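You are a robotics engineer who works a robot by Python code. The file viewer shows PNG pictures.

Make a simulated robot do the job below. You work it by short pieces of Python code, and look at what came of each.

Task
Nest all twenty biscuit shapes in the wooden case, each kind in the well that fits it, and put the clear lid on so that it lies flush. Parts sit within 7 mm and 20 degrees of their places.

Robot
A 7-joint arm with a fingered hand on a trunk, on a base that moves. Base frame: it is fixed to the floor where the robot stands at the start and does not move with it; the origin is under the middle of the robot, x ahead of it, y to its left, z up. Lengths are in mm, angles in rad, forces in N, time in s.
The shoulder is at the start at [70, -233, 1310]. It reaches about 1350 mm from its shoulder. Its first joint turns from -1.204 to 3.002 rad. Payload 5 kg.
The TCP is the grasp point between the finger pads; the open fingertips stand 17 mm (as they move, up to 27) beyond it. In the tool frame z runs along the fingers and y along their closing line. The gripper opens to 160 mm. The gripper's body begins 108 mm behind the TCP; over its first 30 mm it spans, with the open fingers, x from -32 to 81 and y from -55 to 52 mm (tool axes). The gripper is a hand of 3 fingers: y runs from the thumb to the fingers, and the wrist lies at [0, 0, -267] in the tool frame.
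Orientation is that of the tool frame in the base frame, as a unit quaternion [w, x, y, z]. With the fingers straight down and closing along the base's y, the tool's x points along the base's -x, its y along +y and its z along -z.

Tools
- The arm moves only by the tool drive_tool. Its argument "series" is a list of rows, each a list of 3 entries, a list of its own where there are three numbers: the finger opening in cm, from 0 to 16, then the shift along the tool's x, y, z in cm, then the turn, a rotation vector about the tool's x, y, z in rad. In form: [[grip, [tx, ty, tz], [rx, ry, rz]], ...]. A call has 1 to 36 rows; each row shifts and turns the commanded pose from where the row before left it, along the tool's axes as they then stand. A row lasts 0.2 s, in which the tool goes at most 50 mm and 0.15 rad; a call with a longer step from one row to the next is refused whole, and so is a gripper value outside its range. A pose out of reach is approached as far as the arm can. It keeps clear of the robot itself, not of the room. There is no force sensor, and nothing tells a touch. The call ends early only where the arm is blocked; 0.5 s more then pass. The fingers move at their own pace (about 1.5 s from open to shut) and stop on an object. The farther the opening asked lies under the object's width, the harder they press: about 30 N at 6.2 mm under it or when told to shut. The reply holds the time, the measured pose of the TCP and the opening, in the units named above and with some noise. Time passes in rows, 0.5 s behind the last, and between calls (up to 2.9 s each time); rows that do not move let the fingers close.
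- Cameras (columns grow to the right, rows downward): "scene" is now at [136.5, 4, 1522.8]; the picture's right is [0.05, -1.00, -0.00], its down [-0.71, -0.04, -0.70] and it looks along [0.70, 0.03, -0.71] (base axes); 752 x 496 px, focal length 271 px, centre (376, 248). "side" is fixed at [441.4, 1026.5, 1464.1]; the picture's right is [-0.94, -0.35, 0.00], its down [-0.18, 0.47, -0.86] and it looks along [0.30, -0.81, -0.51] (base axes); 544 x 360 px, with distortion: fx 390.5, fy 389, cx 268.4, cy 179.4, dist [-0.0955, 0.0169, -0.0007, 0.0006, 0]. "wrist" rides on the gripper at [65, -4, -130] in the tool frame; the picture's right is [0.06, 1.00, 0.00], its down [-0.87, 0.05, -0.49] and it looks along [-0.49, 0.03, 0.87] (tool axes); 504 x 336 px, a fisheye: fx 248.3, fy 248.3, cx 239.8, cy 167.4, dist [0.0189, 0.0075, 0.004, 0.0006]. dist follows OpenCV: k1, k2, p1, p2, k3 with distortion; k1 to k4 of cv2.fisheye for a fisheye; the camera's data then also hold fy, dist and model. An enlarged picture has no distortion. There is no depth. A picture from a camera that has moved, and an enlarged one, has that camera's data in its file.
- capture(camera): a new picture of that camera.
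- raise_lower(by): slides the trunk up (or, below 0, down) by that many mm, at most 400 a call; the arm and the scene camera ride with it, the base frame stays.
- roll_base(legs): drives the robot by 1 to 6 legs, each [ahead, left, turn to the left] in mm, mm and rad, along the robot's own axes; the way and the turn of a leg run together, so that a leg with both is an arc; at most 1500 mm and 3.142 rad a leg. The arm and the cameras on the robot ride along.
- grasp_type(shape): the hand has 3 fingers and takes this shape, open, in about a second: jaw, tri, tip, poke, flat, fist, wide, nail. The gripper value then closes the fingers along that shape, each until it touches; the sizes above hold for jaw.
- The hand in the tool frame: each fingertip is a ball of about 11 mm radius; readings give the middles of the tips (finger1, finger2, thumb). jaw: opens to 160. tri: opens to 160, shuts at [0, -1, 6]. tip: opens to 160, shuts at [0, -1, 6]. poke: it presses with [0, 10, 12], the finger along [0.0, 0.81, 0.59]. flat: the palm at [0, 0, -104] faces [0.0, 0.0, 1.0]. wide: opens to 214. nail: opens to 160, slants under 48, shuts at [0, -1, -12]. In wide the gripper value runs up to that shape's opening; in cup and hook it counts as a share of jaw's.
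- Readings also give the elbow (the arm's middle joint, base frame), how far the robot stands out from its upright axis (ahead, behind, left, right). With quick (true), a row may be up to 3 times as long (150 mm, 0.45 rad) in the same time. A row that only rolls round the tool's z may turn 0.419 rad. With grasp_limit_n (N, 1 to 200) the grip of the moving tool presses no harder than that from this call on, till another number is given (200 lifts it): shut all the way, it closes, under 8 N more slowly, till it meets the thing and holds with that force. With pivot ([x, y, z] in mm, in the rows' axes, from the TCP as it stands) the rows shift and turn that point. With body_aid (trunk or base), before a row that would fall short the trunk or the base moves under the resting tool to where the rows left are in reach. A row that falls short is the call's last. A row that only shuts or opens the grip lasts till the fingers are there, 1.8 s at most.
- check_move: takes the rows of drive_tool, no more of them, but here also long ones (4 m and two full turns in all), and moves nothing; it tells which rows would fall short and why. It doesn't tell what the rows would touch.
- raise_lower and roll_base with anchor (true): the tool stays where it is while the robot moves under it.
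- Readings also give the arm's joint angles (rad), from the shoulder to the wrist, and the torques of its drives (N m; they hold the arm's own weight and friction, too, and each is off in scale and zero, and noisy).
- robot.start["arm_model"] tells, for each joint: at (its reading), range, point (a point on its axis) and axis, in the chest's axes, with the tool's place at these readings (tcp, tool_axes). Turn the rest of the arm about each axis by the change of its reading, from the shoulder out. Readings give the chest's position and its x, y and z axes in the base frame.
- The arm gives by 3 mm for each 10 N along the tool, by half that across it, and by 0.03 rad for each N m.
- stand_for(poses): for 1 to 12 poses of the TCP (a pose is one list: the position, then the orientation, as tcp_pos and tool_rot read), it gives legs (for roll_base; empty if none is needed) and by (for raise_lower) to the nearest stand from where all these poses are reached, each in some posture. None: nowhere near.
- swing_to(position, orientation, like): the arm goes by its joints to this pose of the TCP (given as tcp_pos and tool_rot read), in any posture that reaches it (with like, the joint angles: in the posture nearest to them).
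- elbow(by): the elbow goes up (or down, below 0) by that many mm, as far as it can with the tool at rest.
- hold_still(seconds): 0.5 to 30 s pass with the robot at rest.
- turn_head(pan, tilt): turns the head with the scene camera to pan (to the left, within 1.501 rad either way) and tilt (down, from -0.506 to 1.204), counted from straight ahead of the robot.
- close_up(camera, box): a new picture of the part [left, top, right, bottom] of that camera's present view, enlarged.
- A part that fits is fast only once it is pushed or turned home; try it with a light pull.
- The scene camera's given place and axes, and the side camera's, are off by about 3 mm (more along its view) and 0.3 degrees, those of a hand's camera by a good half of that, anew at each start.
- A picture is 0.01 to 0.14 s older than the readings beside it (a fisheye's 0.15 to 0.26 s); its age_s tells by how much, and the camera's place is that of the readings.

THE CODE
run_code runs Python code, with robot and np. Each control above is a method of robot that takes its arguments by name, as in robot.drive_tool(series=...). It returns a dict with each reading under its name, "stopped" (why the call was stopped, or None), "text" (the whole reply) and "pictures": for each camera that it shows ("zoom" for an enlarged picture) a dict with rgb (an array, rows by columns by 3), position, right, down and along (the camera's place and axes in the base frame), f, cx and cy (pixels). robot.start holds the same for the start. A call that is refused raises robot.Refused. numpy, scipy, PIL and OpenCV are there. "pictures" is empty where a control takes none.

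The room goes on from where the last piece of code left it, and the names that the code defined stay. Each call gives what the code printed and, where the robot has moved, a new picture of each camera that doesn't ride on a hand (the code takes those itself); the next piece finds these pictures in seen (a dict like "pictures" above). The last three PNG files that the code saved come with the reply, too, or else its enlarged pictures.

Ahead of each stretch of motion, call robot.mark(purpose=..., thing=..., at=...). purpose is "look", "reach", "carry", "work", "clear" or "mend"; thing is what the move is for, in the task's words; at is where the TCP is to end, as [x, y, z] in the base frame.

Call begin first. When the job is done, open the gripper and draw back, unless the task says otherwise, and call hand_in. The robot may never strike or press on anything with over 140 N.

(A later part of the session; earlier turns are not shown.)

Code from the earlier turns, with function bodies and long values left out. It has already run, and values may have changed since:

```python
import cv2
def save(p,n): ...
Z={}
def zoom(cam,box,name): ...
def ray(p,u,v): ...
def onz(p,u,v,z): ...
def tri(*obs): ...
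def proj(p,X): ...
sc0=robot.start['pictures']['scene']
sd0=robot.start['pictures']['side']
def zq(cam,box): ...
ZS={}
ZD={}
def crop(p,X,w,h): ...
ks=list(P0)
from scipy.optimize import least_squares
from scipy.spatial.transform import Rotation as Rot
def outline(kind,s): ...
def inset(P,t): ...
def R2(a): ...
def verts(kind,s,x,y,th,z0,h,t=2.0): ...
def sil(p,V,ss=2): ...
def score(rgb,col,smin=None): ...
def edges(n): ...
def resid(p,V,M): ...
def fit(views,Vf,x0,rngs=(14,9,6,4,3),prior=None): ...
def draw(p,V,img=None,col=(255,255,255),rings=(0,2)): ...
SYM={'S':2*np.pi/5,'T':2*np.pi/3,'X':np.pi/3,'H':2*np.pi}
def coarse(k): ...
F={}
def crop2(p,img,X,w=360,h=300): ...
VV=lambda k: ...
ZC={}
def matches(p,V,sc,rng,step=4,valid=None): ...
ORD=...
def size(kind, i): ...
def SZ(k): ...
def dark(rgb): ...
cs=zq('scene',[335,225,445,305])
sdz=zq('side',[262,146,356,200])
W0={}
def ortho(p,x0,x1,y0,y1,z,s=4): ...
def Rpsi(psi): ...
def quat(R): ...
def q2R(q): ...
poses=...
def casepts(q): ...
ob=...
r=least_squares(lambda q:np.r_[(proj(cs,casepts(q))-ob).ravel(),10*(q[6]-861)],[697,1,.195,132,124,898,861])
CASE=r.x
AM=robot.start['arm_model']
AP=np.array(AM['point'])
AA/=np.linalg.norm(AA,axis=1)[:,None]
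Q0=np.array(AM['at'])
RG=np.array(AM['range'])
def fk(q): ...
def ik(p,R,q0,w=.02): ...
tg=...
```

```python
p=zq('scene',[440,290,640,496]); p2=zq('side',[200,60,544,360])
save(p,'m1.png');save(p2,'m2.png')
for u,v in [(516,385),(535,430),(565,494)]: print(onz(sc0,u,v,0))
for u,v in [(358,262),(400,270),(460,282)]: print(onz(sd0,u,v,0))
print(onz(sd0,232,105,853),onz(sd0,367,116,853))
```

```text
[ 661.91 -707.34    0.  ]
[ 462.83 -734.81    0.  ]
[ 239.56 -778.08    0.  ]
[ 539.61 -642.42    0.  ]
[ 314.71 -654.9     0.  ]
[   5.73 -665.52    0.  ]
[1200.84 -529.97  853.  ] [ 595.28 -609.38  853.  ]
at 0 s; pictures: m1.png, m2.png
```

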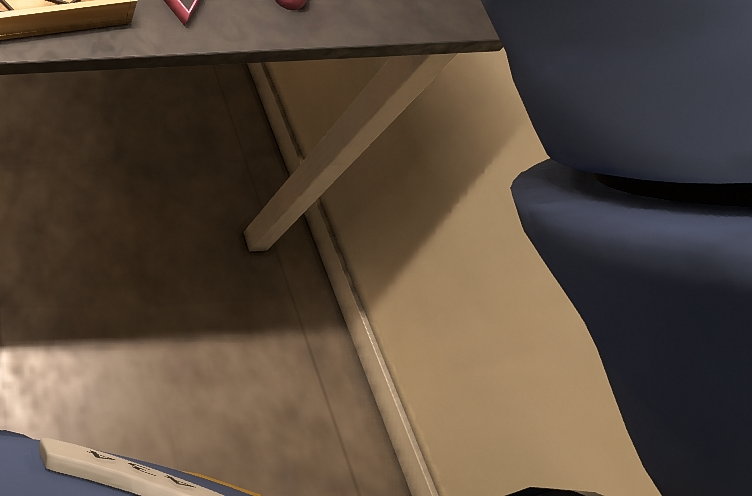

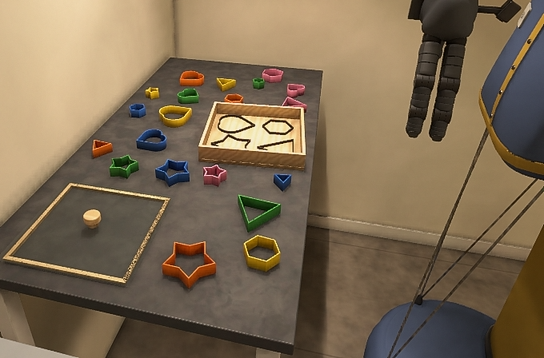

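```python
for u,v in [(247,66),(335,272),(427,494)]: print(onz(p,u,v,0))
for u,v in [(308,226),(400,240),(500,255)]: print(onz(p2,u,v,0))
for b in [(170,250,100),(170,250,160),(180,300,120)]:
    print(b)
    for n,pp in tg.items():
        q,e=ik(np.array(pp)-[4.4+b[0],b[1],1310+b[2]],Rpsi(np.pi/2),np.r_[Q0[:6],0]); print('  ',n,q,round(e,2),fk(q)[3][3]+[4.4+b[0],b[1],1310+b[2]])
```

```text
[1058.42 -646.17    0.  ]
[ 577.29 -716.      0.  ]
[ 235.1  -760.74    0.  ]
[ 569.66 -698.1     0.  ]
[ 139.98 -751.99    0.  ]
[-290.4  -807.49    0.  ]
(170, 250, 100)
   lid [ 1.64 -0.07 -2.02  1.39 -1.13  0.15 -0.09] 0.0 [ 796.98   91.99 1433.54]
   Tor [ 1.69  0.23 -2.08  1.29 -1.14  0.25 -0.5 ] 0.0 [ 791.42  -81.95 1461.6 ]
   Sy [ 1.58  0.62 -2.03  1.11 -1.16  0.2  -1.04] 0.0 [ 717.33 -280.58 1398.02]
   Xp [ 1.45  1.41 -1.81  1.68 -1.22 -0.06 -1.31] 0.0 [ 363.31 -531.75 1387.43]
   Xy [ 1.74 -0.12 -1.99  2.16 -1.11 -0.09  0.65] 0.0 [ 786.87  119.52 1493.17]
   Tw [ 1.74  0.75 -2.15  2.47 -1.17 -0.27  0.06] 0.01 [ 668.45 -343.57 1465.87]
   Xw [ 1.63  1.06 -2.08  2.34 -1.21 -0.29 -0.35] 0.0 [ 545.17 -455.87 1411.37]
   Hw [ 1.66  0.89 -2.07  2.07 -1.17 -0.14 -0.44] 0.0 [ 617.59 -399.85 1429.  ]
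   Tp [ 1.68  1.4  -1.99  2.28 -1.32 -0.19 -0.71] 0.0 [ 371.79 -530.26 1409.86]
(170, 250, 160)
   lid [ 1.53 -0.08 -2.01  1.32 -1.14  0.07 -0.15] 0.0 [ 795.97   94.64 1435.76]
   Tor [ 1.6   0.23 -2.05  1.23 -1.13  0.18 -0.54] 0.0 [ 794.46  -77.93 1470.  ]
   Sy [ 1.47  0.6  -1.97  1.03 -1.13  0.16 -1.08] 0.0 [ 720.37 -269.65 1410.58]
   Xp [ 1.27  1.38 -1.71  1.62 -1.13 -0.08 -1.34] 0.0 [ 377.3  -526.75 1422.33]
   Xy [ 1.62 -0.12 -2.04  2.1  -1.13 -0.18  0.6 ] 0.0 [ 793.05  118.56 1484.2 ]
   Tw [ 1.59  0.76 -2.13  2.4  -1.17 -0.38 -0.01] 0.0 [ 669.45 -346.46 1461.53]
   Xw [ 1.45  1.05 -2.01  2.26 -1.18 -0.38 -0.42] 0.0 [ 544.64 -453.47 1419.95]
   Hw [ 1.52  0.89 -2.01  2.01 -1.15 -0.22 -0.49] 0.0 [ 619.74 -396.95 1437.52]
   Tp [ 1.44  1.37 -1.88  2.22 -1.24 -0.28 -0.76] 0.0 [ 382.15 -526.88 1441.65]
(180, 300, 120)
   lid [ 1.62  0.01 -2.03  1.48 -1.12  0.09 -0.09] 0.0 [ 811.72   93.41 1443.04]
   Tor [ 1.67  0.32 -2.07  1.34 -1.13  0.2  -0.53] 0.0 [ 792.34  -77.88 1467.45]
   Sy [ 1.54  0.67 -2.01  1.08 -1.15  0.19 -1.11] 0.0 [ 711.51 -253.49 1401.3 ]
   Xp [ 1.35  1.43 -1.73  1.59 -1.19 -0.04 -1.42] 0.0 [ 361.2  -483.94 1399.52]
   Xy [ 1.71 -0.06 -2.04  2.24 -1.1  -0.17  0.65] 0.0 [ 804.9   133.83 1493.97]
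   Tw [ 1.69  0.9  -2.15  2.47 -1.2  -0.32 -0.08] 0.01 [ 624.81 -352.06 1454.83]
   Xw [ 1.54  1.18 -2.02  2.3  -1.22 -0.32 -0.5 ] 0.0 [ 494.19 -439.6  1408.11]
   Hw [ 1.61  0.99 -2.03  2.05 -1.17 -0.18 -0.55] 0.0 [ 586.12 -384.35 1427.07]
   Tp [ 1.45  1.49 -1.79  2.22 -1.31 -0.21 -0.86] 0.0 [ 331.98 -489.66 1413.17]
at 0 s; pictures: none, as the robot has not moved
```

```python
robot.mark(purpose='reach',thing='biscuit shapes on the table',at=[480,609,1171])
r=robot.roll_base(legs=[[130,280,0]]); print(r['text']); LAST=r
```

```text
clock: 2.2
tcp_pos: [477.7, 614.8, 1172.6]
tool_rot: [0.0, -0.001, 1.0, 0.0]
finger_gap: 160.1
shape: jaw
fingertips: [[14.9, 90.2, 5.7], [-14.6, 90.0, 5.4], [0.6, -92.4, 4.8]]
joint angles: [2.039, -0.258, -1.384, 1.944, -1.45, 0.436, 2.272]
joint torques: [32.75, 11.81, 18.36, -6.93, 0.27, -0.19, 0.07]
elbow: [671.7, 230.8, 1554.9]
trunk travel left (down, up): [-700.0, 240.0]
robot x, y, heading: [131.8, 288.7, 0.003]
stands out: [648.0, 280.0, 430.0, 319.0]
chest position: [134.1, 283.5, 1309.0]
chest axes: [[1.0, 0.0011, -0.0029], [-0.0011, 1.0, 0.0011], [0.0029, -0.0011, 1.0]]
head pan, tilt: [0.049, 0.789]
at 2 s; pictures: scene, side
```

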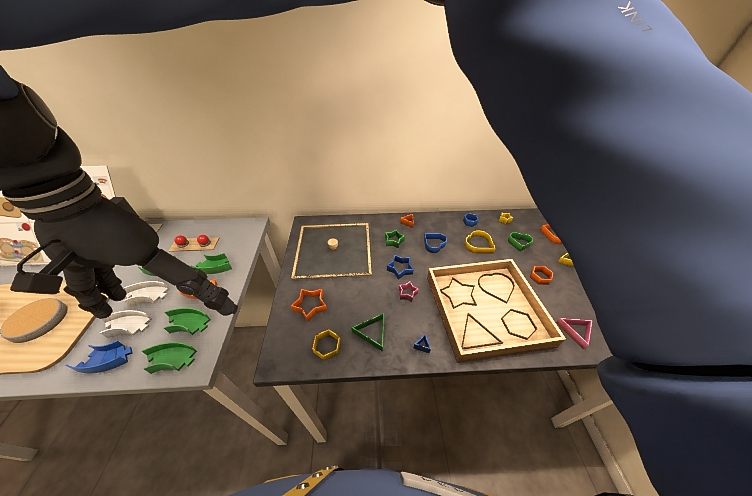

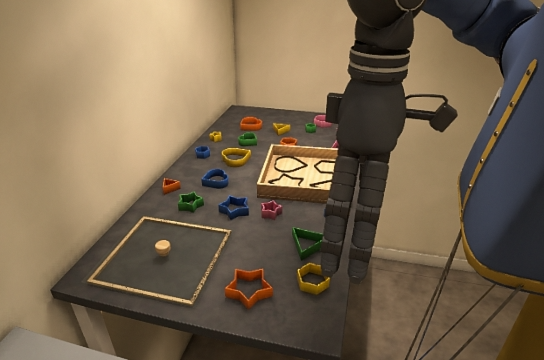

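```python
def rows_between(p0,R0,p1,R1,g=8,n=1):
    out=[];rv=Rot.from_matrix(R0.T@R1).as_rotvec()
    for i in range(n):
        Ri=R0@Rot.from_rotvec(rv*i/n).as_matrix()
        out.append([g,list(map(float,Ri.T@(np.array(p1)-p0)/n/10)),list(map(float,rv/n))])
    return out
p0=np.array(LAST['tcp_pos']);R0=q2R(LAST['tool_rot'])
seq=[((609,315,880),0.),((614,45,950),0.),((614,45,885),0.),((640,-219,940),0),((755,-453,880),0.),((651,-72,950),0.),((1098,-161,880),0),((742,70,950),0),((1066,207,880),0),((909,467,890),0),((566,428,940),0)]
rows=[]
for pp,ps in seq:
    rows+=rows_between(p0,R0,pp,Rpsi(ps)); p0=np.array(pp,float);R0=Rpsi(ps)
print(robot.check_move(series=rows[:8])['text'])
A=[]
for i in range(5):
    r=robot.capture(camera='wrist'); w=r['pictures']['wrist']; print(r.get('tcp_pos'),r.get('tool_rot'),w['position'],w['along']*100,r.get('clock'))
print(r.keys())
S2={}
sc1=seen['scene']
for k in ks:
    u,v=proj(sc1,[*F[k][:2],866])[0]
    if k in('H_orange','T_yellow','X_pink','X_green','H_pink'): continue
    S2[k]=zq('scene',[u-45,v-30,u+45,v+30])
    Vf=lambda q:verts(k[0],SZ(k),q[0],q[1],q[2],853,25.5,1.6)
    x,e,n,_=fit([(S2[k],score(S2[k]['rgb'],k[2:]))],Vf,F[k][:3],rngs=(20,14,9,6,4,3)); print(k,x,x-F[k][:3],round(e,2),n)
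```

```text
every row is in reach
fingertips at the last pose, as now bent (base frame): [[726.0, 160.0, 944.0], [756.0, 160.0, 944.0], [741.0, -22.0, 945.0]]
None None [ 412.5  609.9 1303.7] [ 48.88   3.23 -87.18] None
None None [ 412.5  609.9 1303.7] [ 48.88   3.23 -87.18] None
None None [ 412.5  609.9 1303.7] [ 48.88   3.23 -87.18] None
None None [ 412.5  609.9 1303.7] [ 48.88   3.23 -87.18] None
None None [ 412.5  609.9 1303.7] [ 48.88   3.23 -87.18] None
dict_keys(['stopped', 'text', 'taken', 'pictures'])
S_orange [684.32 497.04   0.69] [-0.65 -0.93  0.  ] 0.69 377
S_blue [833.88 239.2    0.47] [-0.8  -1.14 -0.  ] 0.49 276
S_green [961.9  260.25   1.07] [-0.43 -1.19  0.  ] 0.38 189
S_pink [736.   218.88   1.02] [-2.46 -1.12 -0.02] 0.92 170
S_yellow [1095.84 -162.71    0.52] [-2.64 -1.13 -0.01] 0.52 86
H_yellow [961.9  -30.37  -2.32] [-0.8  -1.35 -0.01] 0.86 274
H_blue [947.69 114.83   0.82] [-0.6  -1.55  0.  ] 0.51 233
H_green [ 978.18 -181.72    2.9 ] [-1.18 -1.68 -0.01] 0.58 213
T_green [608.14 314.51   1.56] [-0.93 -1.   -0.  ] 0.4 497
T_pink [ 638.52 -219.84    1.02] [-1.23 -0.98 -0.  ] 0.46 200
T_blue [577.51 186.4    1.82] [-1.34 -0.86  0.  ] 0.67 150
T_orange [1064.38  205.09    1.58] [-1.27 -1.77  0.02] 0.59 99
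X_yellow [565.47 427.88  -0.02] [-0.97 -0.54 -0.02] 0.64 309
X_orange [ 820.86 -195.58    0.55] [-0.97 -0.89  0.01] 0.62 202
X_blue [1074.16  -32.59    0.15] [-6.69 -4.82 -0.02] 0.11 28
at 2 s; pictures: scene, side, 084_zoom.png, 085_zoom.png, 086_zoom.png
```

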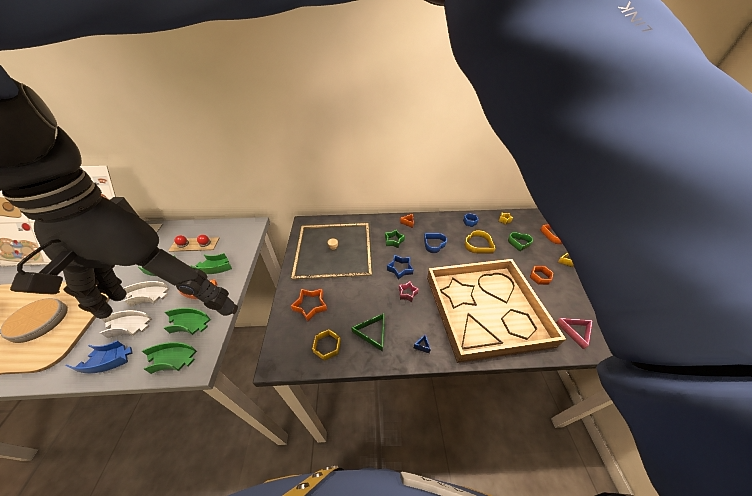

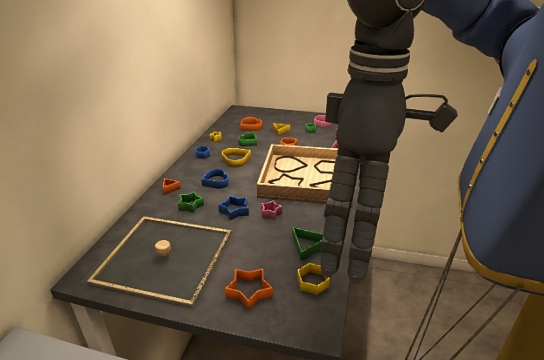

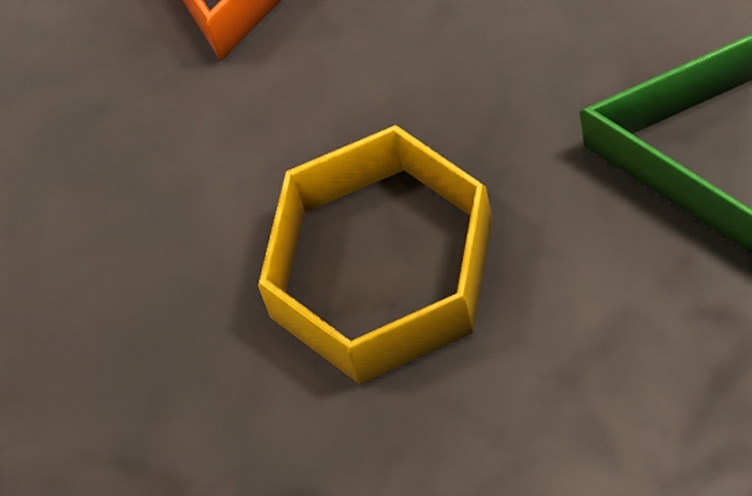

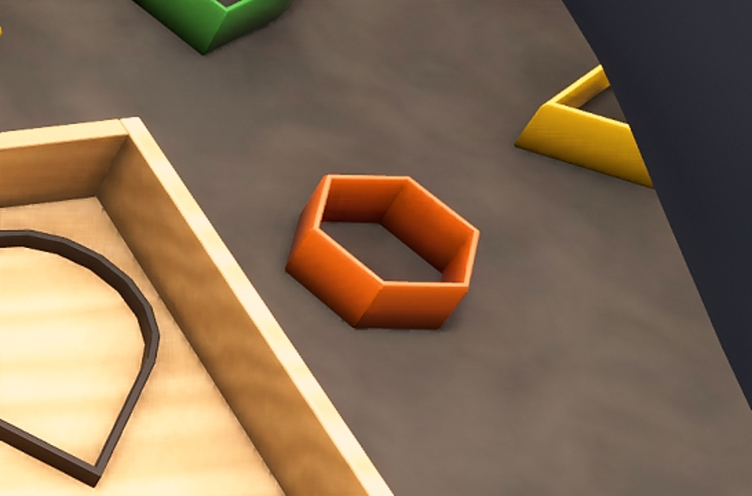

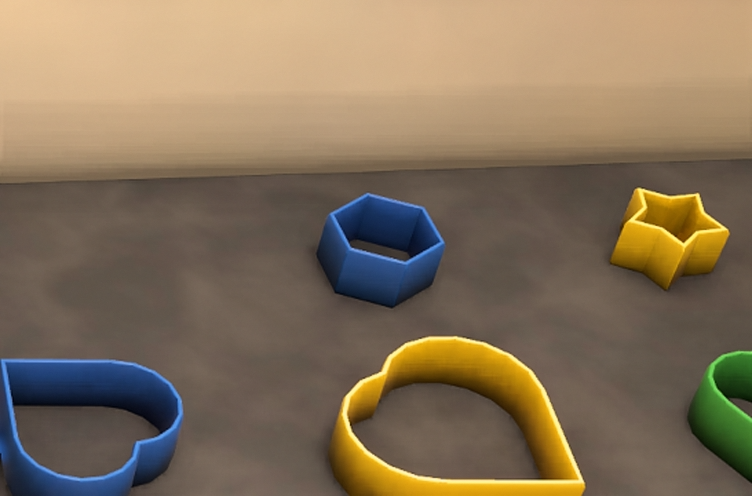

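```python
ORD['X']=['pink','yellow','orange','blue','green']
POS={k:F[k][:3]+[-1,-1,0] for k in ks}; POS['S_pink']=np.array([736,219,1.03]); POS['X_yellow'][2]=-.02
class St: pass
st=St(); st.p=np.array([477.6,614.0,1173.2]); st.R=Rpsi(0.); st.psi=0.; st.g=16.; st.r=LAST
def send(poses,grips,**kw):
    rows=[];p,R=st.p,st.R
    for (p1,R1),g in zip(poses,grips):
        rv=Rot.from_matrix(R.T@R1).as_rotvec(); rv[np.abs(rv)<1e-7]=0
        rows.append([float(g),[float(a) for a in R.T@(p1-p)/10],[float(a) for a in rv]]); p,R=np.array(p1,float),R1
    r=robot.drive_tool(series=rows,**kw); st.p,st.R,st.g,st.r=p,R,grips[-1],r
    e=Rot.from_matrix(q2R(r['tool_rot'])@R.T).as_rotvec()
    print(f" t={r['clock']} n={len(rows)} tcp={r['tcp_pos']} err={np.array(r['tcp_pos'])-p} rot={e*1000} gap={r['finger_gap']} q={np.round(r['joint angles'],2)} elb={np.round(r['elbow'])}")
    if r['stopped'] or 'short' in r['text']: print('STOPPED',r['text']); raise RuntimeError('stopped')
    return r
def rounded(P,rad=40):
    P=[np.array(a,float) for a in P]; P=[a for i,a in enumerate(P) if i==0 or np.linalg.norm(a-P[i-1])>1e-6]; out=[P[0]]
    for i in range(1,len(P)-1):
        a,b,c=P[i-1],P[i],P[i+1]; la,lc=np.linalg.norm(a-b),np.linalg.norm(c-b)
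        ra=min(rad if abs(a[2]-b[2])>.7*la else 2.5*rad,la*(.6 if i==1 else .5)); rc=min(rad if abs(c[2]-b[2])>.7*lc else 2.5*rad,lc*(.9 if i==len(P)-2 else .5))
        A=b+(a-b)*ra/la;C=b+(c-b)*rc/lc
        for t in np.linspace(0,1,15): out.append((1-t)**2*A+2*t*(1-t)*b+t*t*C)
    out.append(P[-1]); return np.array(out)
def travel(way,psi,g=None,gspan=(.1,.7),vmax=46,pre=(),**kw):
    C=rounded([st.p]+list(way)); s=np.r_[0,np.cumsum(np.linalg.norm(np.diff(C,axis=0),axis=1))]; L=s[-1]
    h=np.r_[0,np.cumsum(np.linalg.norm(np.diff(C[:,:2],axis=0),axis=1))]; h=h/max(h[-1],1e-9); dpsi=psi-st.psi
    for n in range(4,37-len(pre)):
        w=np.minimum(1,np.minimum(np.arange(n)+.8,(n-np.arange(n)-.4))/3); u=np.cumsum(w)/w.sum()
        f=np.interp(u*L,s,h); f=.5*f+.5*f*f*(3-2*f)
        if np.diff(np.r_[0,u]).max()*L<=vmax and np.abs(np.diff(np.r_[0,f])*dpsi).max()<=ROLL: break
    P=np.stack([np.interp(u*L,s,C[:,i]) for i in range(3)],1)
    g0=pre[-1] if len(pre) else st.g; g=g0 if g is None else g
    G=g0+(g-g0)*np.clip((u-gspan[0])/(gspan[1]-gspan[0]),0,1)
    poses=[(st.p,st.R)]*len(pre)+[(P[i],st.R@Rot.from_rotvec([0,0,-dpsi*f[i]]).as_matrix()) for i in range(n)]
    r=send(poses,list(pre)+list(G),**kw); st.psi=psi; return r
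ROLL=.3
def wz(X,half=70):
    w=robot.capture(camera='wrist')['pictures']['wrist']; c=proj(w,X)[0]; d=np.linalg.norm(np.array(X)-w['position']); a=248.3*half/d
    box=[max(0,c[0]-1.5*a),max(0,c[1]-a),min(504,c[0]+1.5*a),min(336,c[1]+a)]
    return w,zq('wrist',box)
k='T_green'; x,y,th=POS[k]; nrm=th+np.pi; c=np.array([x,y])+(27.25-.8)*np.array([np.cos(nrm),np.sin(nrm)])
robot.mark(purpose='reach',thing='largest triangle biscuit shape (green)',at=[*c,878.])
travel([[c[0],c[1],1000],[c[0],c[1],925]],th-np.pi/2,g=1.6)
w,z=wz([x,y,865]); print({a:b for a,b in z.items() if a!='rgb'}, z['rgb'].shape, st.r['fingertips'])
V=verts('T',SZ(k),*POS[k],853,25,1.6)
save(np.hstack([w['rgb'],cv2.resize(draw(z,V),(504,336))]),'m1.png')
hz=zq('side',np.r_[proj(sd0,[*c,980])[0]-[60,55],proj(sd0,[*c,980])[0]+[60,75]]); save(hz,'m2.png')
```

```text
t=6.0 n=13 tcp=[608.6, 288.1, 925.2] err=[0.77 0.04 0.2 ] rot=[-1.98  4.01  2.96] gap=17.4 q=[ 1.86  0.3  -1.94  2.34 -1.18  0.    2.  ] elb=[ 728.  -80. 1451.]
{'position': array([ 544.8,  285.2, 1056.5]), 'right': array([-0.06,  1.  , -0.  ]), 'down': array([0.87, 0.05, 0.49]), 'along': array([ 0.49,  0.03, -0.87]), 'f': 396.2, 'cx': 176.6, 'cy': 347.9, 'age_s': 0.188} (504, 504, 3) [[15.1, 17.9, 5.5], [-14.9, 17.2, 5.4], [0.4, -20.3, 4.5]]
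at 6 s; pictures: scene, side, m1.png, m2.png
```

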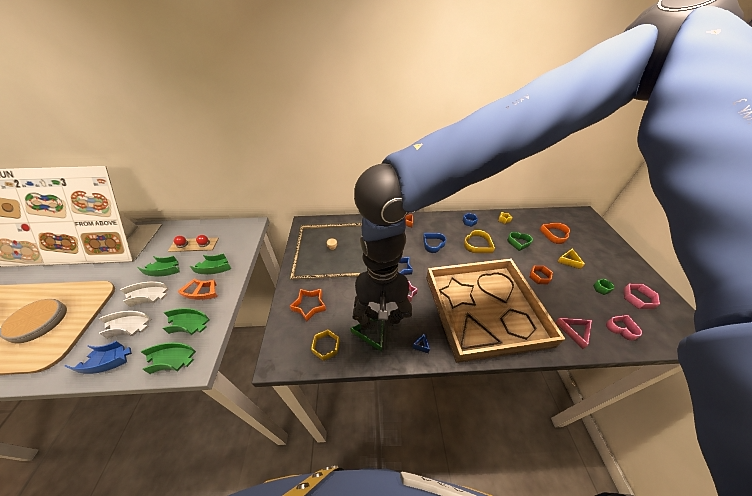

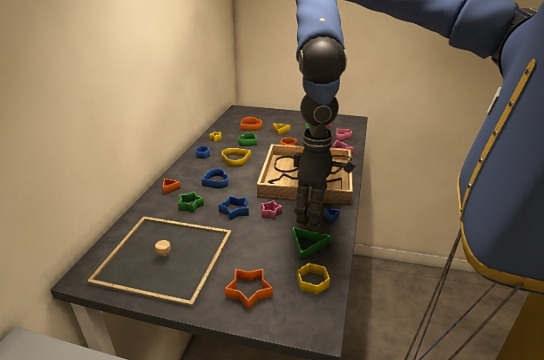

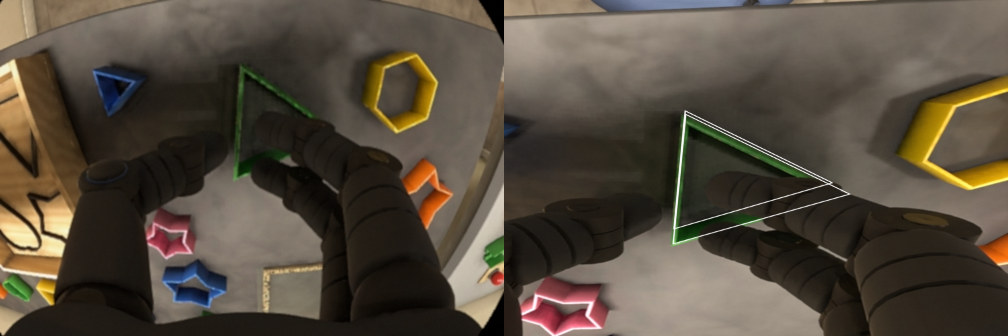

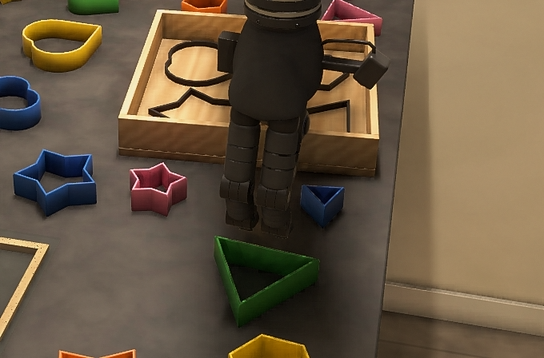

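```python
sc=seen['scene']; u,v=proj(sc,[608,288,965])[0]; hz=zq('scene',[u-54,v-36,u+54,v+36])
img=hz['rgb'].copy()
Rt=q2R(st.r['tool_rot']);pt=np.array(st.r['tcp_pos'])
for f in st.r['fingertips']:
    X=pt+Rt@f; c_=proj(hz,X)[0]; cv2.circle(img,tuple(np.round(c_).astype(int)),int(11*hz['f']/((X-hz['position'])@hz['along'])),(255,255,0),1)
save((255*(img/255.)**.6).astype(np.uint8),'m1.png')
def wzoom(X,half=60):
    w=robot.capture(camera='wrist')['pictures']['wrist']; c=proj(w,X)[0]; d=np.linalg.norm(np.array(X)-w['position']); a=248.3*half/d
    return w,zq('wrist',[max(0,c[0]-a),max(0,c[1]-a),min(504,c[0]+a),min(336,c[1]+a)])
w,z=wzoom([x,y,865]); print(z['f'])
Vf=lambda q:verts('T',SZ(k),q[0],q[1],q[2],q[3],25,1.6)
q,e,n,Ms=fit([(z,score(z['rgb'],'green'))],Vf,[*POS[k],853]); print(q,POS[k],e,n)
q2,e,n,Ms=fit([(z,score(z['rgb'],'green')),(S2[k],score(S2[k]['rgb'],'green'))],Vf,[*POS[k],853]); print(q2,e,n)
save(np.hstack([cv2.resize((255*(z['rgb']/255.)**.7).astype(np.uint8),None,fx=1.5,fy=1.5),cv2.resize(draw(z,Vf(q)),None,fx=1.5,fy=1.5)]),'m2.png')
```

```text
756.4
[609.39 313.17   1.57 854.86] [608.07 314.51   1.56] 0.3726324384954523 324
[610.98 314.87   1.56 847.93] 0.5252349899212294 584
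at 6 s; pictures: m1.png, m2.png
```

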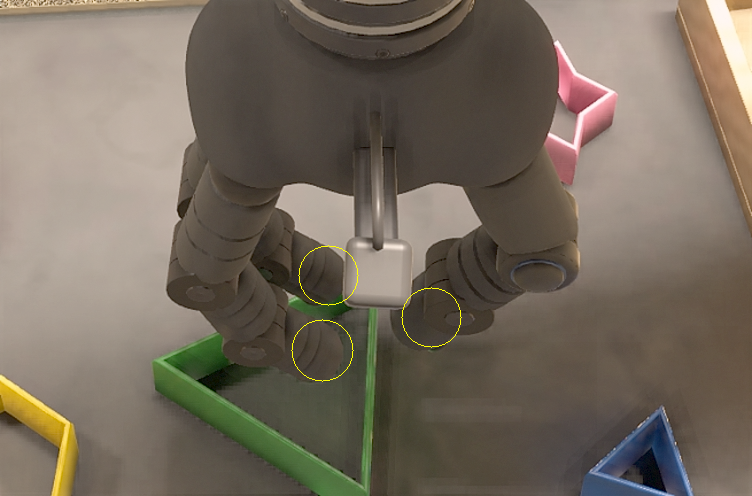

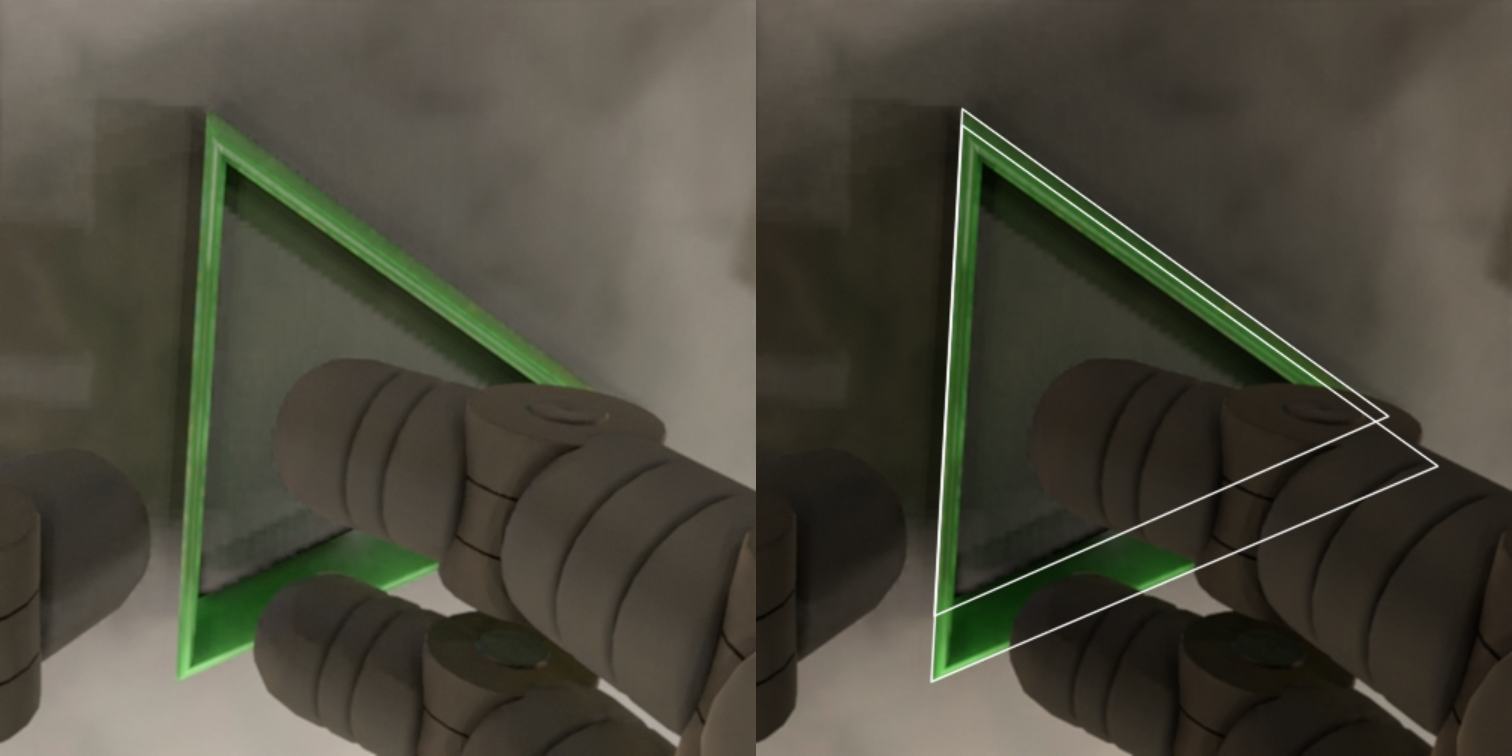

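```python
def toolpose(w):
    Rc=np.array([w['right'],w['down'],w['along']]).T; R=Rc@RCT.T; return np.array(w['position'])-R@PCT,R
w0=robot.start['pictures']['wrist']
Rs=[];
for ww,rr in [(w0,robot.start),(w,st.r)]:
    Rt=q2R(rr['tool_rot']); print(Rt.T@(ww['position']-np.array(rr['tcp_pos'])),(Rt.T@np.array([ww['right'],ww['down'],ww['along']]).T).T.ravel()*100); Rs.append(Rt.T@np.array([ww['right'],ww['down'],ww['along']]).T)
U,_,Vt=np.linalg.svd(sum(Rs)); RCT=U@Vt; PCT=np.array([65,-3.7,-130.3])
pt,Rt=toolpose(w); print(pt,st.p)
T=lambda X:Rt.T@(X-pt)
for nm,a,b in [('fPIP',(w,378,157),(hz,200,293)),('fDIP',(z,375,273),(hz,252,353)),('tPIP',(w,106,174),(hz,540,275)),('tDIP',(w,171,144),(hz,458,318))]:
    X,e=tri(a,b); print(nm,T(X),e)
im=np.hstack([cv2.resize((255*(a['rgb']/255.)**.55).astype(np.uint8),None,fx=1.8,fy=1.8,interpolation=cv2.INTER_CUBIC) for a in (w0,w)]); save(im,'m1.png')
```

```text
[  65.46   -3.1  -130.07] [  6.2   99.81   0.04 -86.85   5.41 -49.25 -49.16   3.02  87.02]
[  64.31   -3.55 -131.04] [  6.13  99.82  -0.02 -86.96   5.32 -49.09 -48.99   3.02  87.13]
[609.17 288.25 925.86] [607.83 288.06 925.  ]
fPIP [ 26.07  56.96 -46.25] [np.float64(0.1416055433911297), np.float64(0.14160554339123607)]
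fDIP [23.44 41.17 -2.84] [np.float64(0.5119770242534755), np.float64(0.5119770242536436)]
tPIP [ 15.67 -54.56 -52.26] [np.float64(0.8895075570508076), np.float64(0.8895075570508768)]
tDIP [ 23.91 -29.   -37.83] [np.float64(1.59056126869487), np.float64(1.5905612686949042)]
at 6 s; pictures: m1.png
```

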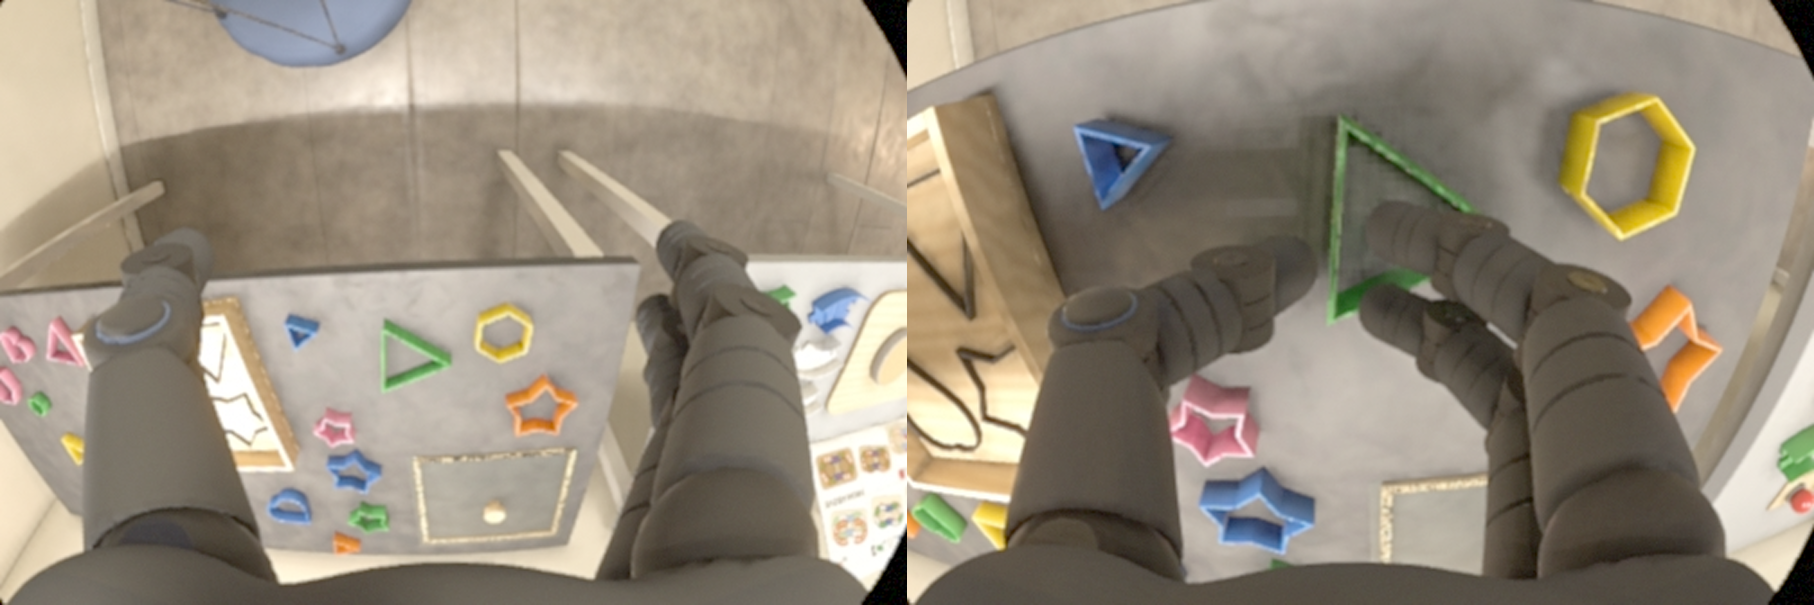

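```python
def onx(p,u,v,x,wp):
    pt,Rt=toolpose(wp); o,d=ray(p,u,v); o=Rt.T@(o-pt);d=Rt.T@d; return o+d*(x-o[0])/d[0]
for nm,xx,a,b in [('fPIP',27.5,(w,378,157),(hz,200,293)),('fDIP',26.5,(z,375,273),(hz,252,353)),('tPIP',14,(w,106,172),(hz,540,275)),('tDIP',12,(w,180,144),(hz,458,318))]:
    print(nm,onx(*a,xx,w),onx(*b,xx,w))
for nm,xx,a in [('fPIP',27.5,(755/1.8,310/1.8)),('fDIP',26.5,(718/1.8,249/1.8)),('tPIP',14,(133/1.8,320/1.8)),('tDIP',12,(150/1.8,258/1.8))]:
    print('open',nm,onx(w0,*a,xx,w0))
for nm,xx,a in [('tPIP',14,(188,284)),('tDIP',12,(216,297))]: print(nm,onx(sc0,*a,xx,w0))
for nm,xx,a in [('tPIP',14,(8,382)),('tDIP',12,(92,440))]: print(nm,onx(Z['left'],*a,xx,w0))
print([proj(w,pt+Rt@f)[0] for f in st.r['fingertips']])
```

```text
fPIP [ 27.5   54.89 -49.02] [ 27.5   56.67 -48.99]
fDIP [ 26.5   37.95 -11.01] [26.5  40.96 -9.35]
tPIP [ 14.   -56.19 -49.79] [ 14.   -54.97 -47.79]
tDIP [ 12.   -31.38 -15.08] [ 12.   -29.34 -14.1 ]
open fPIP [ 27.5   69.89 -59.85]
open fDIP [ 26.5   85.85 -20.13]
open tPIP [ 14.   -69.06 -56.  ]
open tDIP [ 12.   -88.02 -18.5 ]
tPIP [ 14.   -74.77 -72.96]
tDIP [ 12.   -97.46 -42.73]
tPIP [ 14.   -74.77 -64.78]
tDIP [ 12.   -87.88 -24.38]
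[array([271.43, 129.35]), array([264.77, 173.4 ]), array([205.74, 149.1 ])]
at 6 s; pictures: none, as the robot has not moved
```

```python
def sd2(P,X):
    A=P[None];B=np.roll(P,-1,0)[None];Xx=X[:,None,:2];d=B-A;t=np.clip(((Xx-A)*d).sum(2)/(d*d).sum(2),0,1); D=np.linalg.norm(Xx-A-t[...,None]*d,axis=2).min(1)
    ins=(((A[...,1]>Xx[...,1])!=(B[...,1]>Xx[...,1]))&(Xx[...,0]<A[...,0]+(Xx[...,1]-A[...,1])*d[...,0]/(d[...,1]+1e-12))).sum(1)%2==1
    return np.where(ins,-D,D)
def spheres(yf,yt):
    S=[]
    a=np.radians(np.interp(yf,[11,18,54,90],[58,54,28,-9])); b=np.radians(np.interp(yf,[11,90],[27,-22]))
    for x in(15,-15):
        t=np.array([x,yf,5.5]); d=t+26.6*np.array([0,np.sin(a),-np.cos(a)]); p=d+42*np.array([0,np.sin(b),-np.cos(b)])
        S+=[[*(t+(d-t)*s),11+s] for s in np.linspace(0,1,6)]+[[*(d+(p-d)*s),12+2*s] for s in np.linspace(.2,1,5)]
    a=np.radians(np.interp(yt,[11,20,55,92],[33,29,12,-11])); b=np.radians(np.interp(yt,[20,92],[36,-26]))
    t=np.array([0,-yt,4.6]); d=t+22.5*np.array([0,-np.sin(a),-np.cos(a)]); p=d+42*np.array([0,-np.sin(b),-np.cos(b)])
    S+=[[*(t+(d-t)*s),11+1.5*s] for s in np.linspace(0,1,6)]+[[*(d+(p-d)*s),12.5+2.5*s] for s in np.linspace(.2,1,5)]
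    return np.array(S)
def grasps(k):
    kind=k[0]; s=SZ(k); P=outline(kind,s); out=[]
    if kind=='H':
        a,r,L=s; t0=np.arctan2(-a,L)+np.arccos(r/np.hypot(L,a)); c=[(0.,(0,0)),(t0,(0,-a)),(-t0,(0,a))]
    else: c=[(SYM[kind]*(i+(.5 if kind=='X' else 0)),(0,0)) for i in range(int(round(2*np.pi/SYM[kind])))]
    for ph,o in c:
        u=np.array([np.cos(ph),np.sin(ph)]);v=np.array([-u[1],u[0]]);o=np.array(o,float); ys=np.arange(100,-30,-.1)
        hit=lambda x,sg:ys[np.argmax(sd2(P,o+x*v+sg*ys[:,None]*u)<11)]
        yf=(hit(15,1)+hit(-15,1))/2; yt=hit(0,-1); D=yf+yt
        out.append(dict(ph=ph,o=o+u*((yf-yt)/2+1.3),yf=D/2-1.3,yt=D/2+1.3,gap=D-21.5))
    return out
def ringobs(P,zt,solid=True): return lambda S:np.hypot(np.maximum(sd2(P,S),0),np.maximum(S[:,2]-zt,0))-S[:,3]
def place2(P,x): return P@R2(x[2]).T+x[:2]
sq=lambda h:np.array([[h,h],[-h,h],[-h,-h],[h,-h]],float)
def caseobs(S):
    d=np.maximum(sd2(place2(sq(133),CASE[:3]),S),-sd2(place2(sq(125),CASE[:3]),S)); return np.hypot(np.maximum(d,0),np.maximum(S[:,2]-898,0))-S[:,3]
def room(G,pose,z,extra,obs):
    S=spheres(G['yf']+extra,G['yt']+extra); R=Rpsi(pose[2]+G['ph']-np.pi/2); p=np.r_[R2(pose[2])@G['o']+pose[:2],z]
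    S=np.c_[S[:,:3]@R.T+p,S[:,3]]; return min(o(S).min() for o in obs)
GR={k:grasps(k) for k in ks}
for kind in 'SHXT':
    for col in ORD[kind]:
        k=kind+'_'+col
        oth=[ringobs(place2(outline(j,size(j,0)),W0[j][:3]),886) for j in 'SHXT' if j!=kind]
        tab=[caseobs]+[ringobs(place2(outline(j[0],SZ(j)),POS[j]),878) for j in ks if j!=k]
        print(k,'gap',[round(g['gap']) for g in GR[k][:2]],'B wall',np.array([room(g,W0[kind][:3],886.5,3,[caseobs]) for g in GR[k]]).round(),'B nb',np.array([room(g,W0[kind][:3],886.5,3,oth) for g in GR[k]]).round(),'A',np.array([room(g,W0[kind][:3],903.5,3,[caseobs]) for g in GR[k]]).round(),'tab',np.array([room(g,POS[k],878.5,7,tab) for g in GR[k]]).round())
```

```text
S_orange gap [69, 69] B wall [ -6. -11.   3.  17.   5.] B nb [17. 25. 19. 19.  5.] A [ 4. -1. 10. 21. 10.] tab [44. 93. 31. 43. 77.]
S_blue gap [58, 58] B wall [-2. -7.  6. 19.  8.] B nb [20. 27. 20. 20.  9.] A [ 8.  3. 13. 24. 14.] tab [15. 35. 11. 11. 44.]
S_green gap [47, 47] B wall [ 3. -4.  9. 21. 11.] B nb [23. 30. 21. 21. 12.] A [12.  7. 16. 27. 17.] tab [57. 40. 23. 39. 33.]
S_pink gap [36, 36] B wall [ 8.  1. 12. 22. 12.] B nb [26. 32. 23. 23. 16.] A [15. 11. 18. 29. 20.] tab [ 8. 19.  9.  6. 10.]
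S_yellow gap [25, 25] B wall [12.  6. 14. 24. 14.] B nb [28. 34. 25. 25. 20.] A [19. 13. 20. 31. 23.] tab [49. 54. 36. 57. 58.]
H_yellow gap [84, 89] B wall [-7. -0. -0.] B nb [15. 31. 31.] A [-3.  6.  3.] tab [32. 37. 19.]
H_orange gap [74, 81] B wall [-4.  1.  2.] B nb [19. 31. 31.] A [1. 8. 5.] tab [61. 41. 19.]
H_blue gap [63, 73] B wall [-1.  3.  4.] B nb [21. 31. 32.] A [ 5. 10.  8.] tab [35. 32. 45.]
H_green gap [53, 65] B wall [2. 5. 6.] B nb [24. 31. 32.] A [ 9. 13. 11.] tab [51. 47. 40.]
H_pink gap [43, 57] B wall [6. 7. 9.] B nb [28. 32. 33.] A [13. 14. 14.] tab [40. 41. 24.]
X_pink gap [69, 69] B wall [ 5. -2. -8. -8. -9.  5.] B nb [11. 17. 23. 26. 30. 11.] A [10.  3.  1.  1.  1. 10.] tab [ 3. 26. 58. 12. 41. 43.]
X_yellow gap [61, 61] B wall [ 7.  0. -6. -6. -7.  7.] B nb [12. 19. 24. 27. 32. 12.] A [13.  6.  3.  3.  3. 13.] tab [23. 31. 21. 36. 16.  7.]
X_orange gap [53, 53] B wall [10.  3. -5. -5. -5.  9.] B nb [13. 21. 25. 29. 35. 13.] A [16. 10.  6.  6.  6. 16.] tab [15.  9. 46. 30. 22. 45.]
X_blue gap [45, 45] B wall [13.  6. -3. -3. -3. 11.] B nb [14. 23. 26. 30. 38. 14.] A [19. 13.  8.  8.  8. 17.] tab [30. 54. 12. 15. 46. 26.]
X_green gap [36, 36] B wall [14.  9.  0.  0.  1. 13.] B nb [15. 25. 28. 32. 40. 15.] A [21. 16. 10. 10. 10. 19.] tab [ 9. 40.  8.  0. 25. 21.]
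T_green gap [67, 67] B wall [ -8. -11.  -7.] B nb [18. 38. 18.] A [-2. -2. -1.] tab [10. 52. 47.]
T_pink gap [55, 55] B wall [-5. -6. -5.] B nb [23. 40. 21.] A [1. 2. 2.] tab [ 2. 38. 13.]
T_yellow gap [43, 43] B wall [-3. -3. -2.] B nb [28. 43. 25.] A [5. 5. 5.] tab [46. 31. 17.]
T_orange gap [31, 31] B wall [-0.  0.  1.] B nb [33. 44. 29.] A [8. 8. 8.] tab [41. 37. 32.]
T_blue gap [19, 19] B wall [2. 4. 4.] B nb [38. 45. 34.] A [11. 10. 11.] tab [14. 21. 24.]
at 6 s; pictures: none, as the robot has not moved
```

```python
OBS=[]  # wrist views of things at rest, for calibration
OBS.append(('T_green',z,w,np.r_[q[:3],853]))
k='T_green'; x,y,th=609.6,313.4,1.565; nrm=th+np.pi/3; c=np.array([x,y])+(27.25-.8+1.)*np.array([np.cos(nrm),np.sin(nrm)])
def bias():
    w=robot.capture(camera='wrist')['pictures']['wrist']; pt,Rt=toolpose(w); return pt-st.p
b=bias(); print(b)
robot.mark(purpose='reach',thing='largest triangle biscuit shape (green)',at=[*c,878.3])
travel([[c[0]-b[0],c[1]-b[1],912],[c[0]-b[0],c[1]-b[1],878.5-b[2]]],nrm-np.pi/2,g=1.6)
print(bias())
w,z=wzoom([x,y,865],65)
Vf=lambda q:verts('T',SZ(k),q[0],q[1],q[2],q[3],25,1.6)
q,e,n,Ms=fit([(z,score(z['rgb'],'green'))],Vf,[x,y,th,853],rngs=(20,14,9,6,4,3)); print(q,e,n)
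OBS.append(('T_green',z,w,np.r_[q[:3],853]))
gam=lambda a,g=.7:(255*(a/255.)**g).astype(np.uint8)
u,v=proj(sd0,[*c,875])[0]; hz=zq('side',[u-36,v-24,u+36,v+24])
save(np.hstack([draw(z,Vf(q),gam(z['rgb'])),cv2.resize(gam(hz['rgb']),(766,504))]),'m1.png')
```

```text
[1.33 0.19 0.86]
Traceback (most recent call last):
  File "code20", line 9, in <module>
    travel([[c[0]-b[0],c[1]-b[1],912],[c[0]-b[0],c[1]-b[1],878.5-b[2]]],nrm-np.pi/2,g=1.6)
    ~~~~~~^^^^^^^^^^^^^^^^^^^^^^^^^^^^^^^^^^^^^^^^^^^^^^^^^^^^^^^^^^^^^^^^^^^^^^^^^^^^^^^^
  File "code15", line 35, in travel
    r=send(poses,list(pre)+list(G),**kw); st.psi=psi; return r
  File "code15", line 11, in send
    r=robot.drive_tool(series=rows,**kw); st.p,st.R,st.g,st.r=p,R,grips[-1],r
Refused: row 3 steps farther than a row can; nothing moved
at 6 s; pictures: scene, side
```

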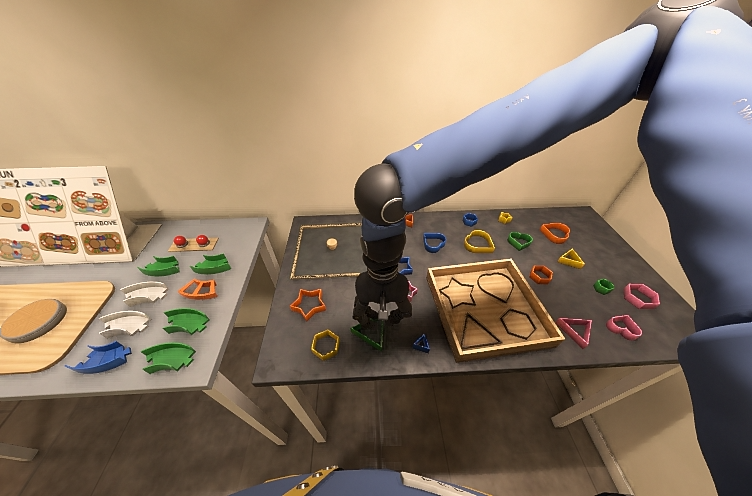

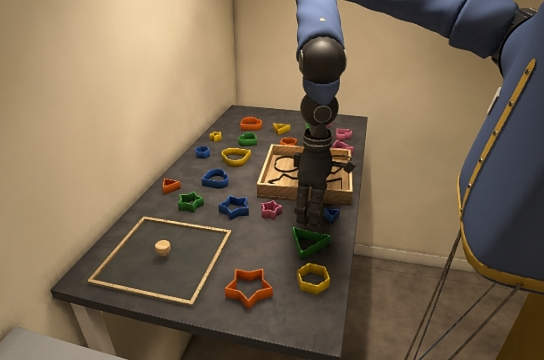

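```python
ROLL=.148
travel([[c[0]-b[0],c[1]-b[1],914],[c[0]-b[0],c[1]-b[1],878.5-b[2]]],nrm-np.pi/2,g=1.6)
print(bias())
w,z=wzoom([x,y,865],65)
Vf=lambda q:verts('T',SZ(k),q[0],q[1],q[2],q[3],25,1.6)
q,e,n,Ms=fit([(z,score(z['rgb'],'green'))],Vf,[x,y,th,853],rngs=(20,14,9,6,4,3)); print(q,e,n)
OBS.append(('T_green',z,w,np.r_[q[:3],853]))
gam=lambda a,g=.7:(255*(a/255.)**g).astype(np.uint8)
u,v=proj(sd0,[*c,875])[0]; hz=zq('side',[u-36,v-24,u+36,v+24])
save(np.hstack([draw(z,Vf(q),gam(z['rgb'])),cv2.resize(gam(hz['rgb']),(766,504))]),'m1.png')
```

```text
t=9.9 n=17 tcp=[584.4, 327.9, 877.9] err=[-0.17  0.83  0.26] rot=[0.48 7.19 3.09] gap=17.7 q=[ 1.8   0.18 -2.    2.31 -1.13 -0.08  1.01] elb=[ 746.  -18. 1424.]
[1.23 1.48 0.62]
numpy/_core/fromnumeric.py:3860: RuntimeWarning: Mean of empty slice.
  return _methods._mean(a, axis=axis, dtype=dtype,
numpy/_core/_methods.py:144: RuntimeWarning: invalid value encountered in scalar divide
  ret = ret.dtype.type(ret / rcount)
[619.69 316.07   3.8  863.88] nan 0
at 10 s; pictures: scene, side, m1.png
```

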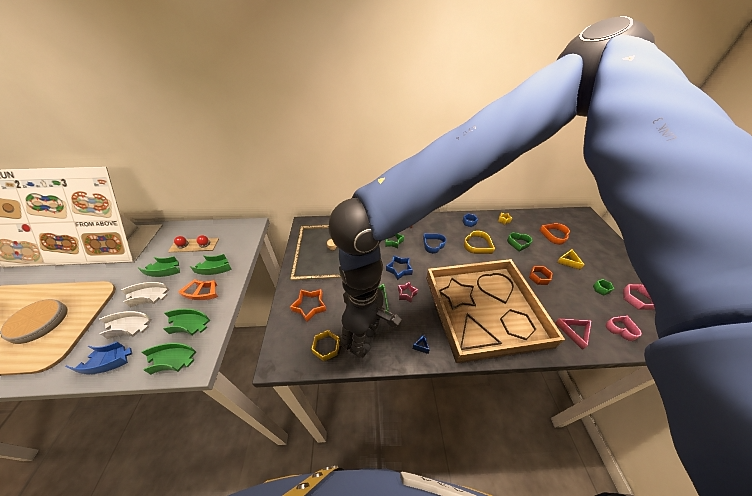

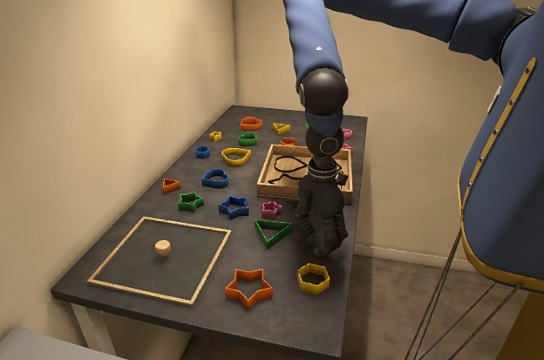

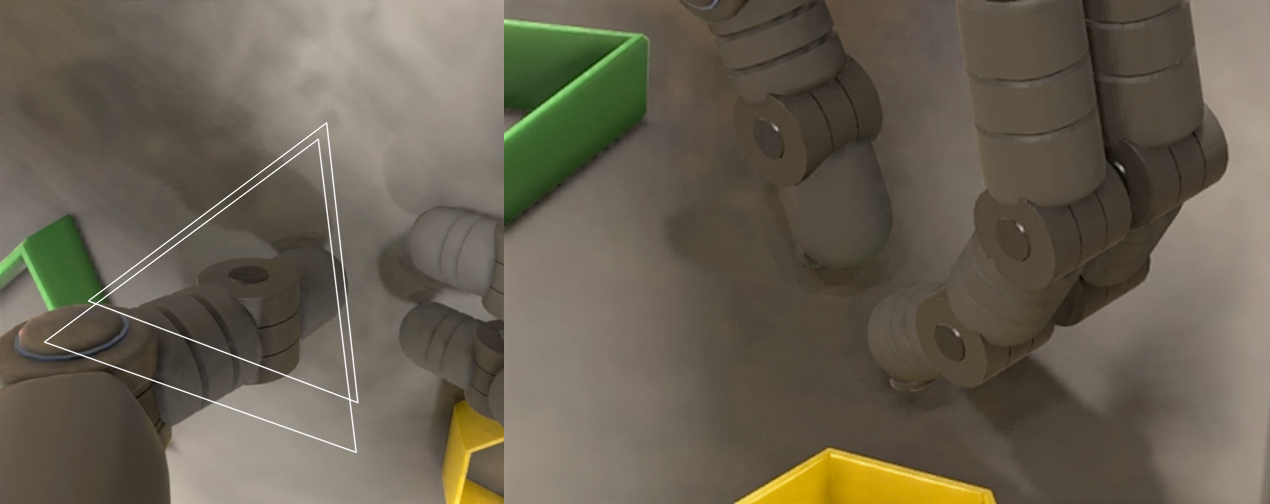

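```python
OBS.pop()
sd=seen['side']; zz=zq('side',[235,190,325,250]); save(cv2.resize(zz['rgb'],None,fx=2,fy=2,interpolation=cv2.INTER_CUBIC),'m1.png')
C=rounded([[607.83,288.06,925],[c[0]-b[0],c[1]-b[1],914],[c[0]-b[0],c[1]-b[1],878.5-b[2]]])
s=np.r_[0,np.cumsum(np.linalg.norm(np.diff(C,axis=0),axis=1))]; L=s[-1]; h=np.r_[0,np.cumsum(np.linalg.norm(np.diff(C[:,:2],axis=0),axis=1))]; h/=h[-1]
n=17; ww=np.minimum(1,np.minimum(np.arange(n)+.8,(n-np.arange(n)-.4))/3); u=np.cumsum(ww)/ww.sum(); f=np.interp(u*L,s,h); f=.5*f+.5*f*f*(3-2*f)
P=np.stack([np.interp(u*L,s,C[:,i]) for i in range(3)],1); Pw=place2(outline('T',[53.7]),np.array([609.6,313.4,1.565]))
for i in range(n):
    S=spheres(17.5,20.3); X=S[:,:3]@Rpsi(-.01+1.05*f[i]).T+P[i]; d=np.hypot(np.abs(sd2(Pw,X)),np.maximum(X[:,2]-878,0))-S[:,3]
    print(i,P[i],round(f[i],3),round(d.min(),1),d.argmin())
print(st.r['text'])
```

```text
0 [607.14 289.21 924.67] 0.016 32.9 0
1 [605.59 291.81 923.94] 0.061 31.2 0
2 [603.19 295.85 922.8 ] 0.152 29.0 0
3 [600.61 300.18 921.58] 0.27 27.2 0
4 [598.03 304.5  920.32] 0.402 25.9 0
5 [595.51 308.72 918.7 ] 0.537 24.6 0
6 [593.12 312.74 916.48] 0.664 22.0 11
7 [590.95 316.38 913.51] 0.771 19.3 11
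8 [589.04 319.58 909.92] 0.856 16.9 11
9 [587.5  322.15 905.7 ] 0.915 14.6 11
10 [586.31 324.16 901.08] 0.955 12.4 11
11 [585.49 325.54 896.15] 0.978 10.4 11
12 [584.95 326.45 891.08] 0.992 8.9 11
13 [584.65 326.94 885.93] 0.998 8.1 22
14 [584.58 327.07 881.44] 1.0 7.7 22
15 [584.57 327.07 878.67] 1.0 7.6 22
16 [584.57 327.07 877.64] 1.0 7.6 22
clock: 9.9
tcp_pos: [584.4, 327.9, 877.9]
tool_rot: [-0.003, -0.499, 0.867, 0.002]
finger_gap: 17.7
shape: jaw
fingertips: [[15.1, 17.9, 5.5], [-14.9, 17.2, 5.4], [0.4, -20.3, 4.5]]
joint angles: [1.798, 0.185, -2.0, 2.306, -1.134, -0.08, 1.011]
joint torques: [42.05, -0.68, 16.3, 0.6, 0.32, -0.53, -0.02]
elbow: [746.3, -18.3, 1423.7]
joints allow a turn about the tool's z of: [1.92, -4.014]
trunk travel left (down, up): [-700.0, 240.0]
robot x, y, heading: [131.5, 288.2, 0.002]
stands out: [712.0, 280.0, 280.0, 404.0]
chest position: [135.5, 282.0, 1312.1]
chest axes: [[1.0, 0.0009, -0.0044], [-0.0008, 1.0, 0.002], [0.0044, -0.002, 1.0]]
head pan, tilt: [0.049, 0.789]
at 10 s; pictures: m1.png
```

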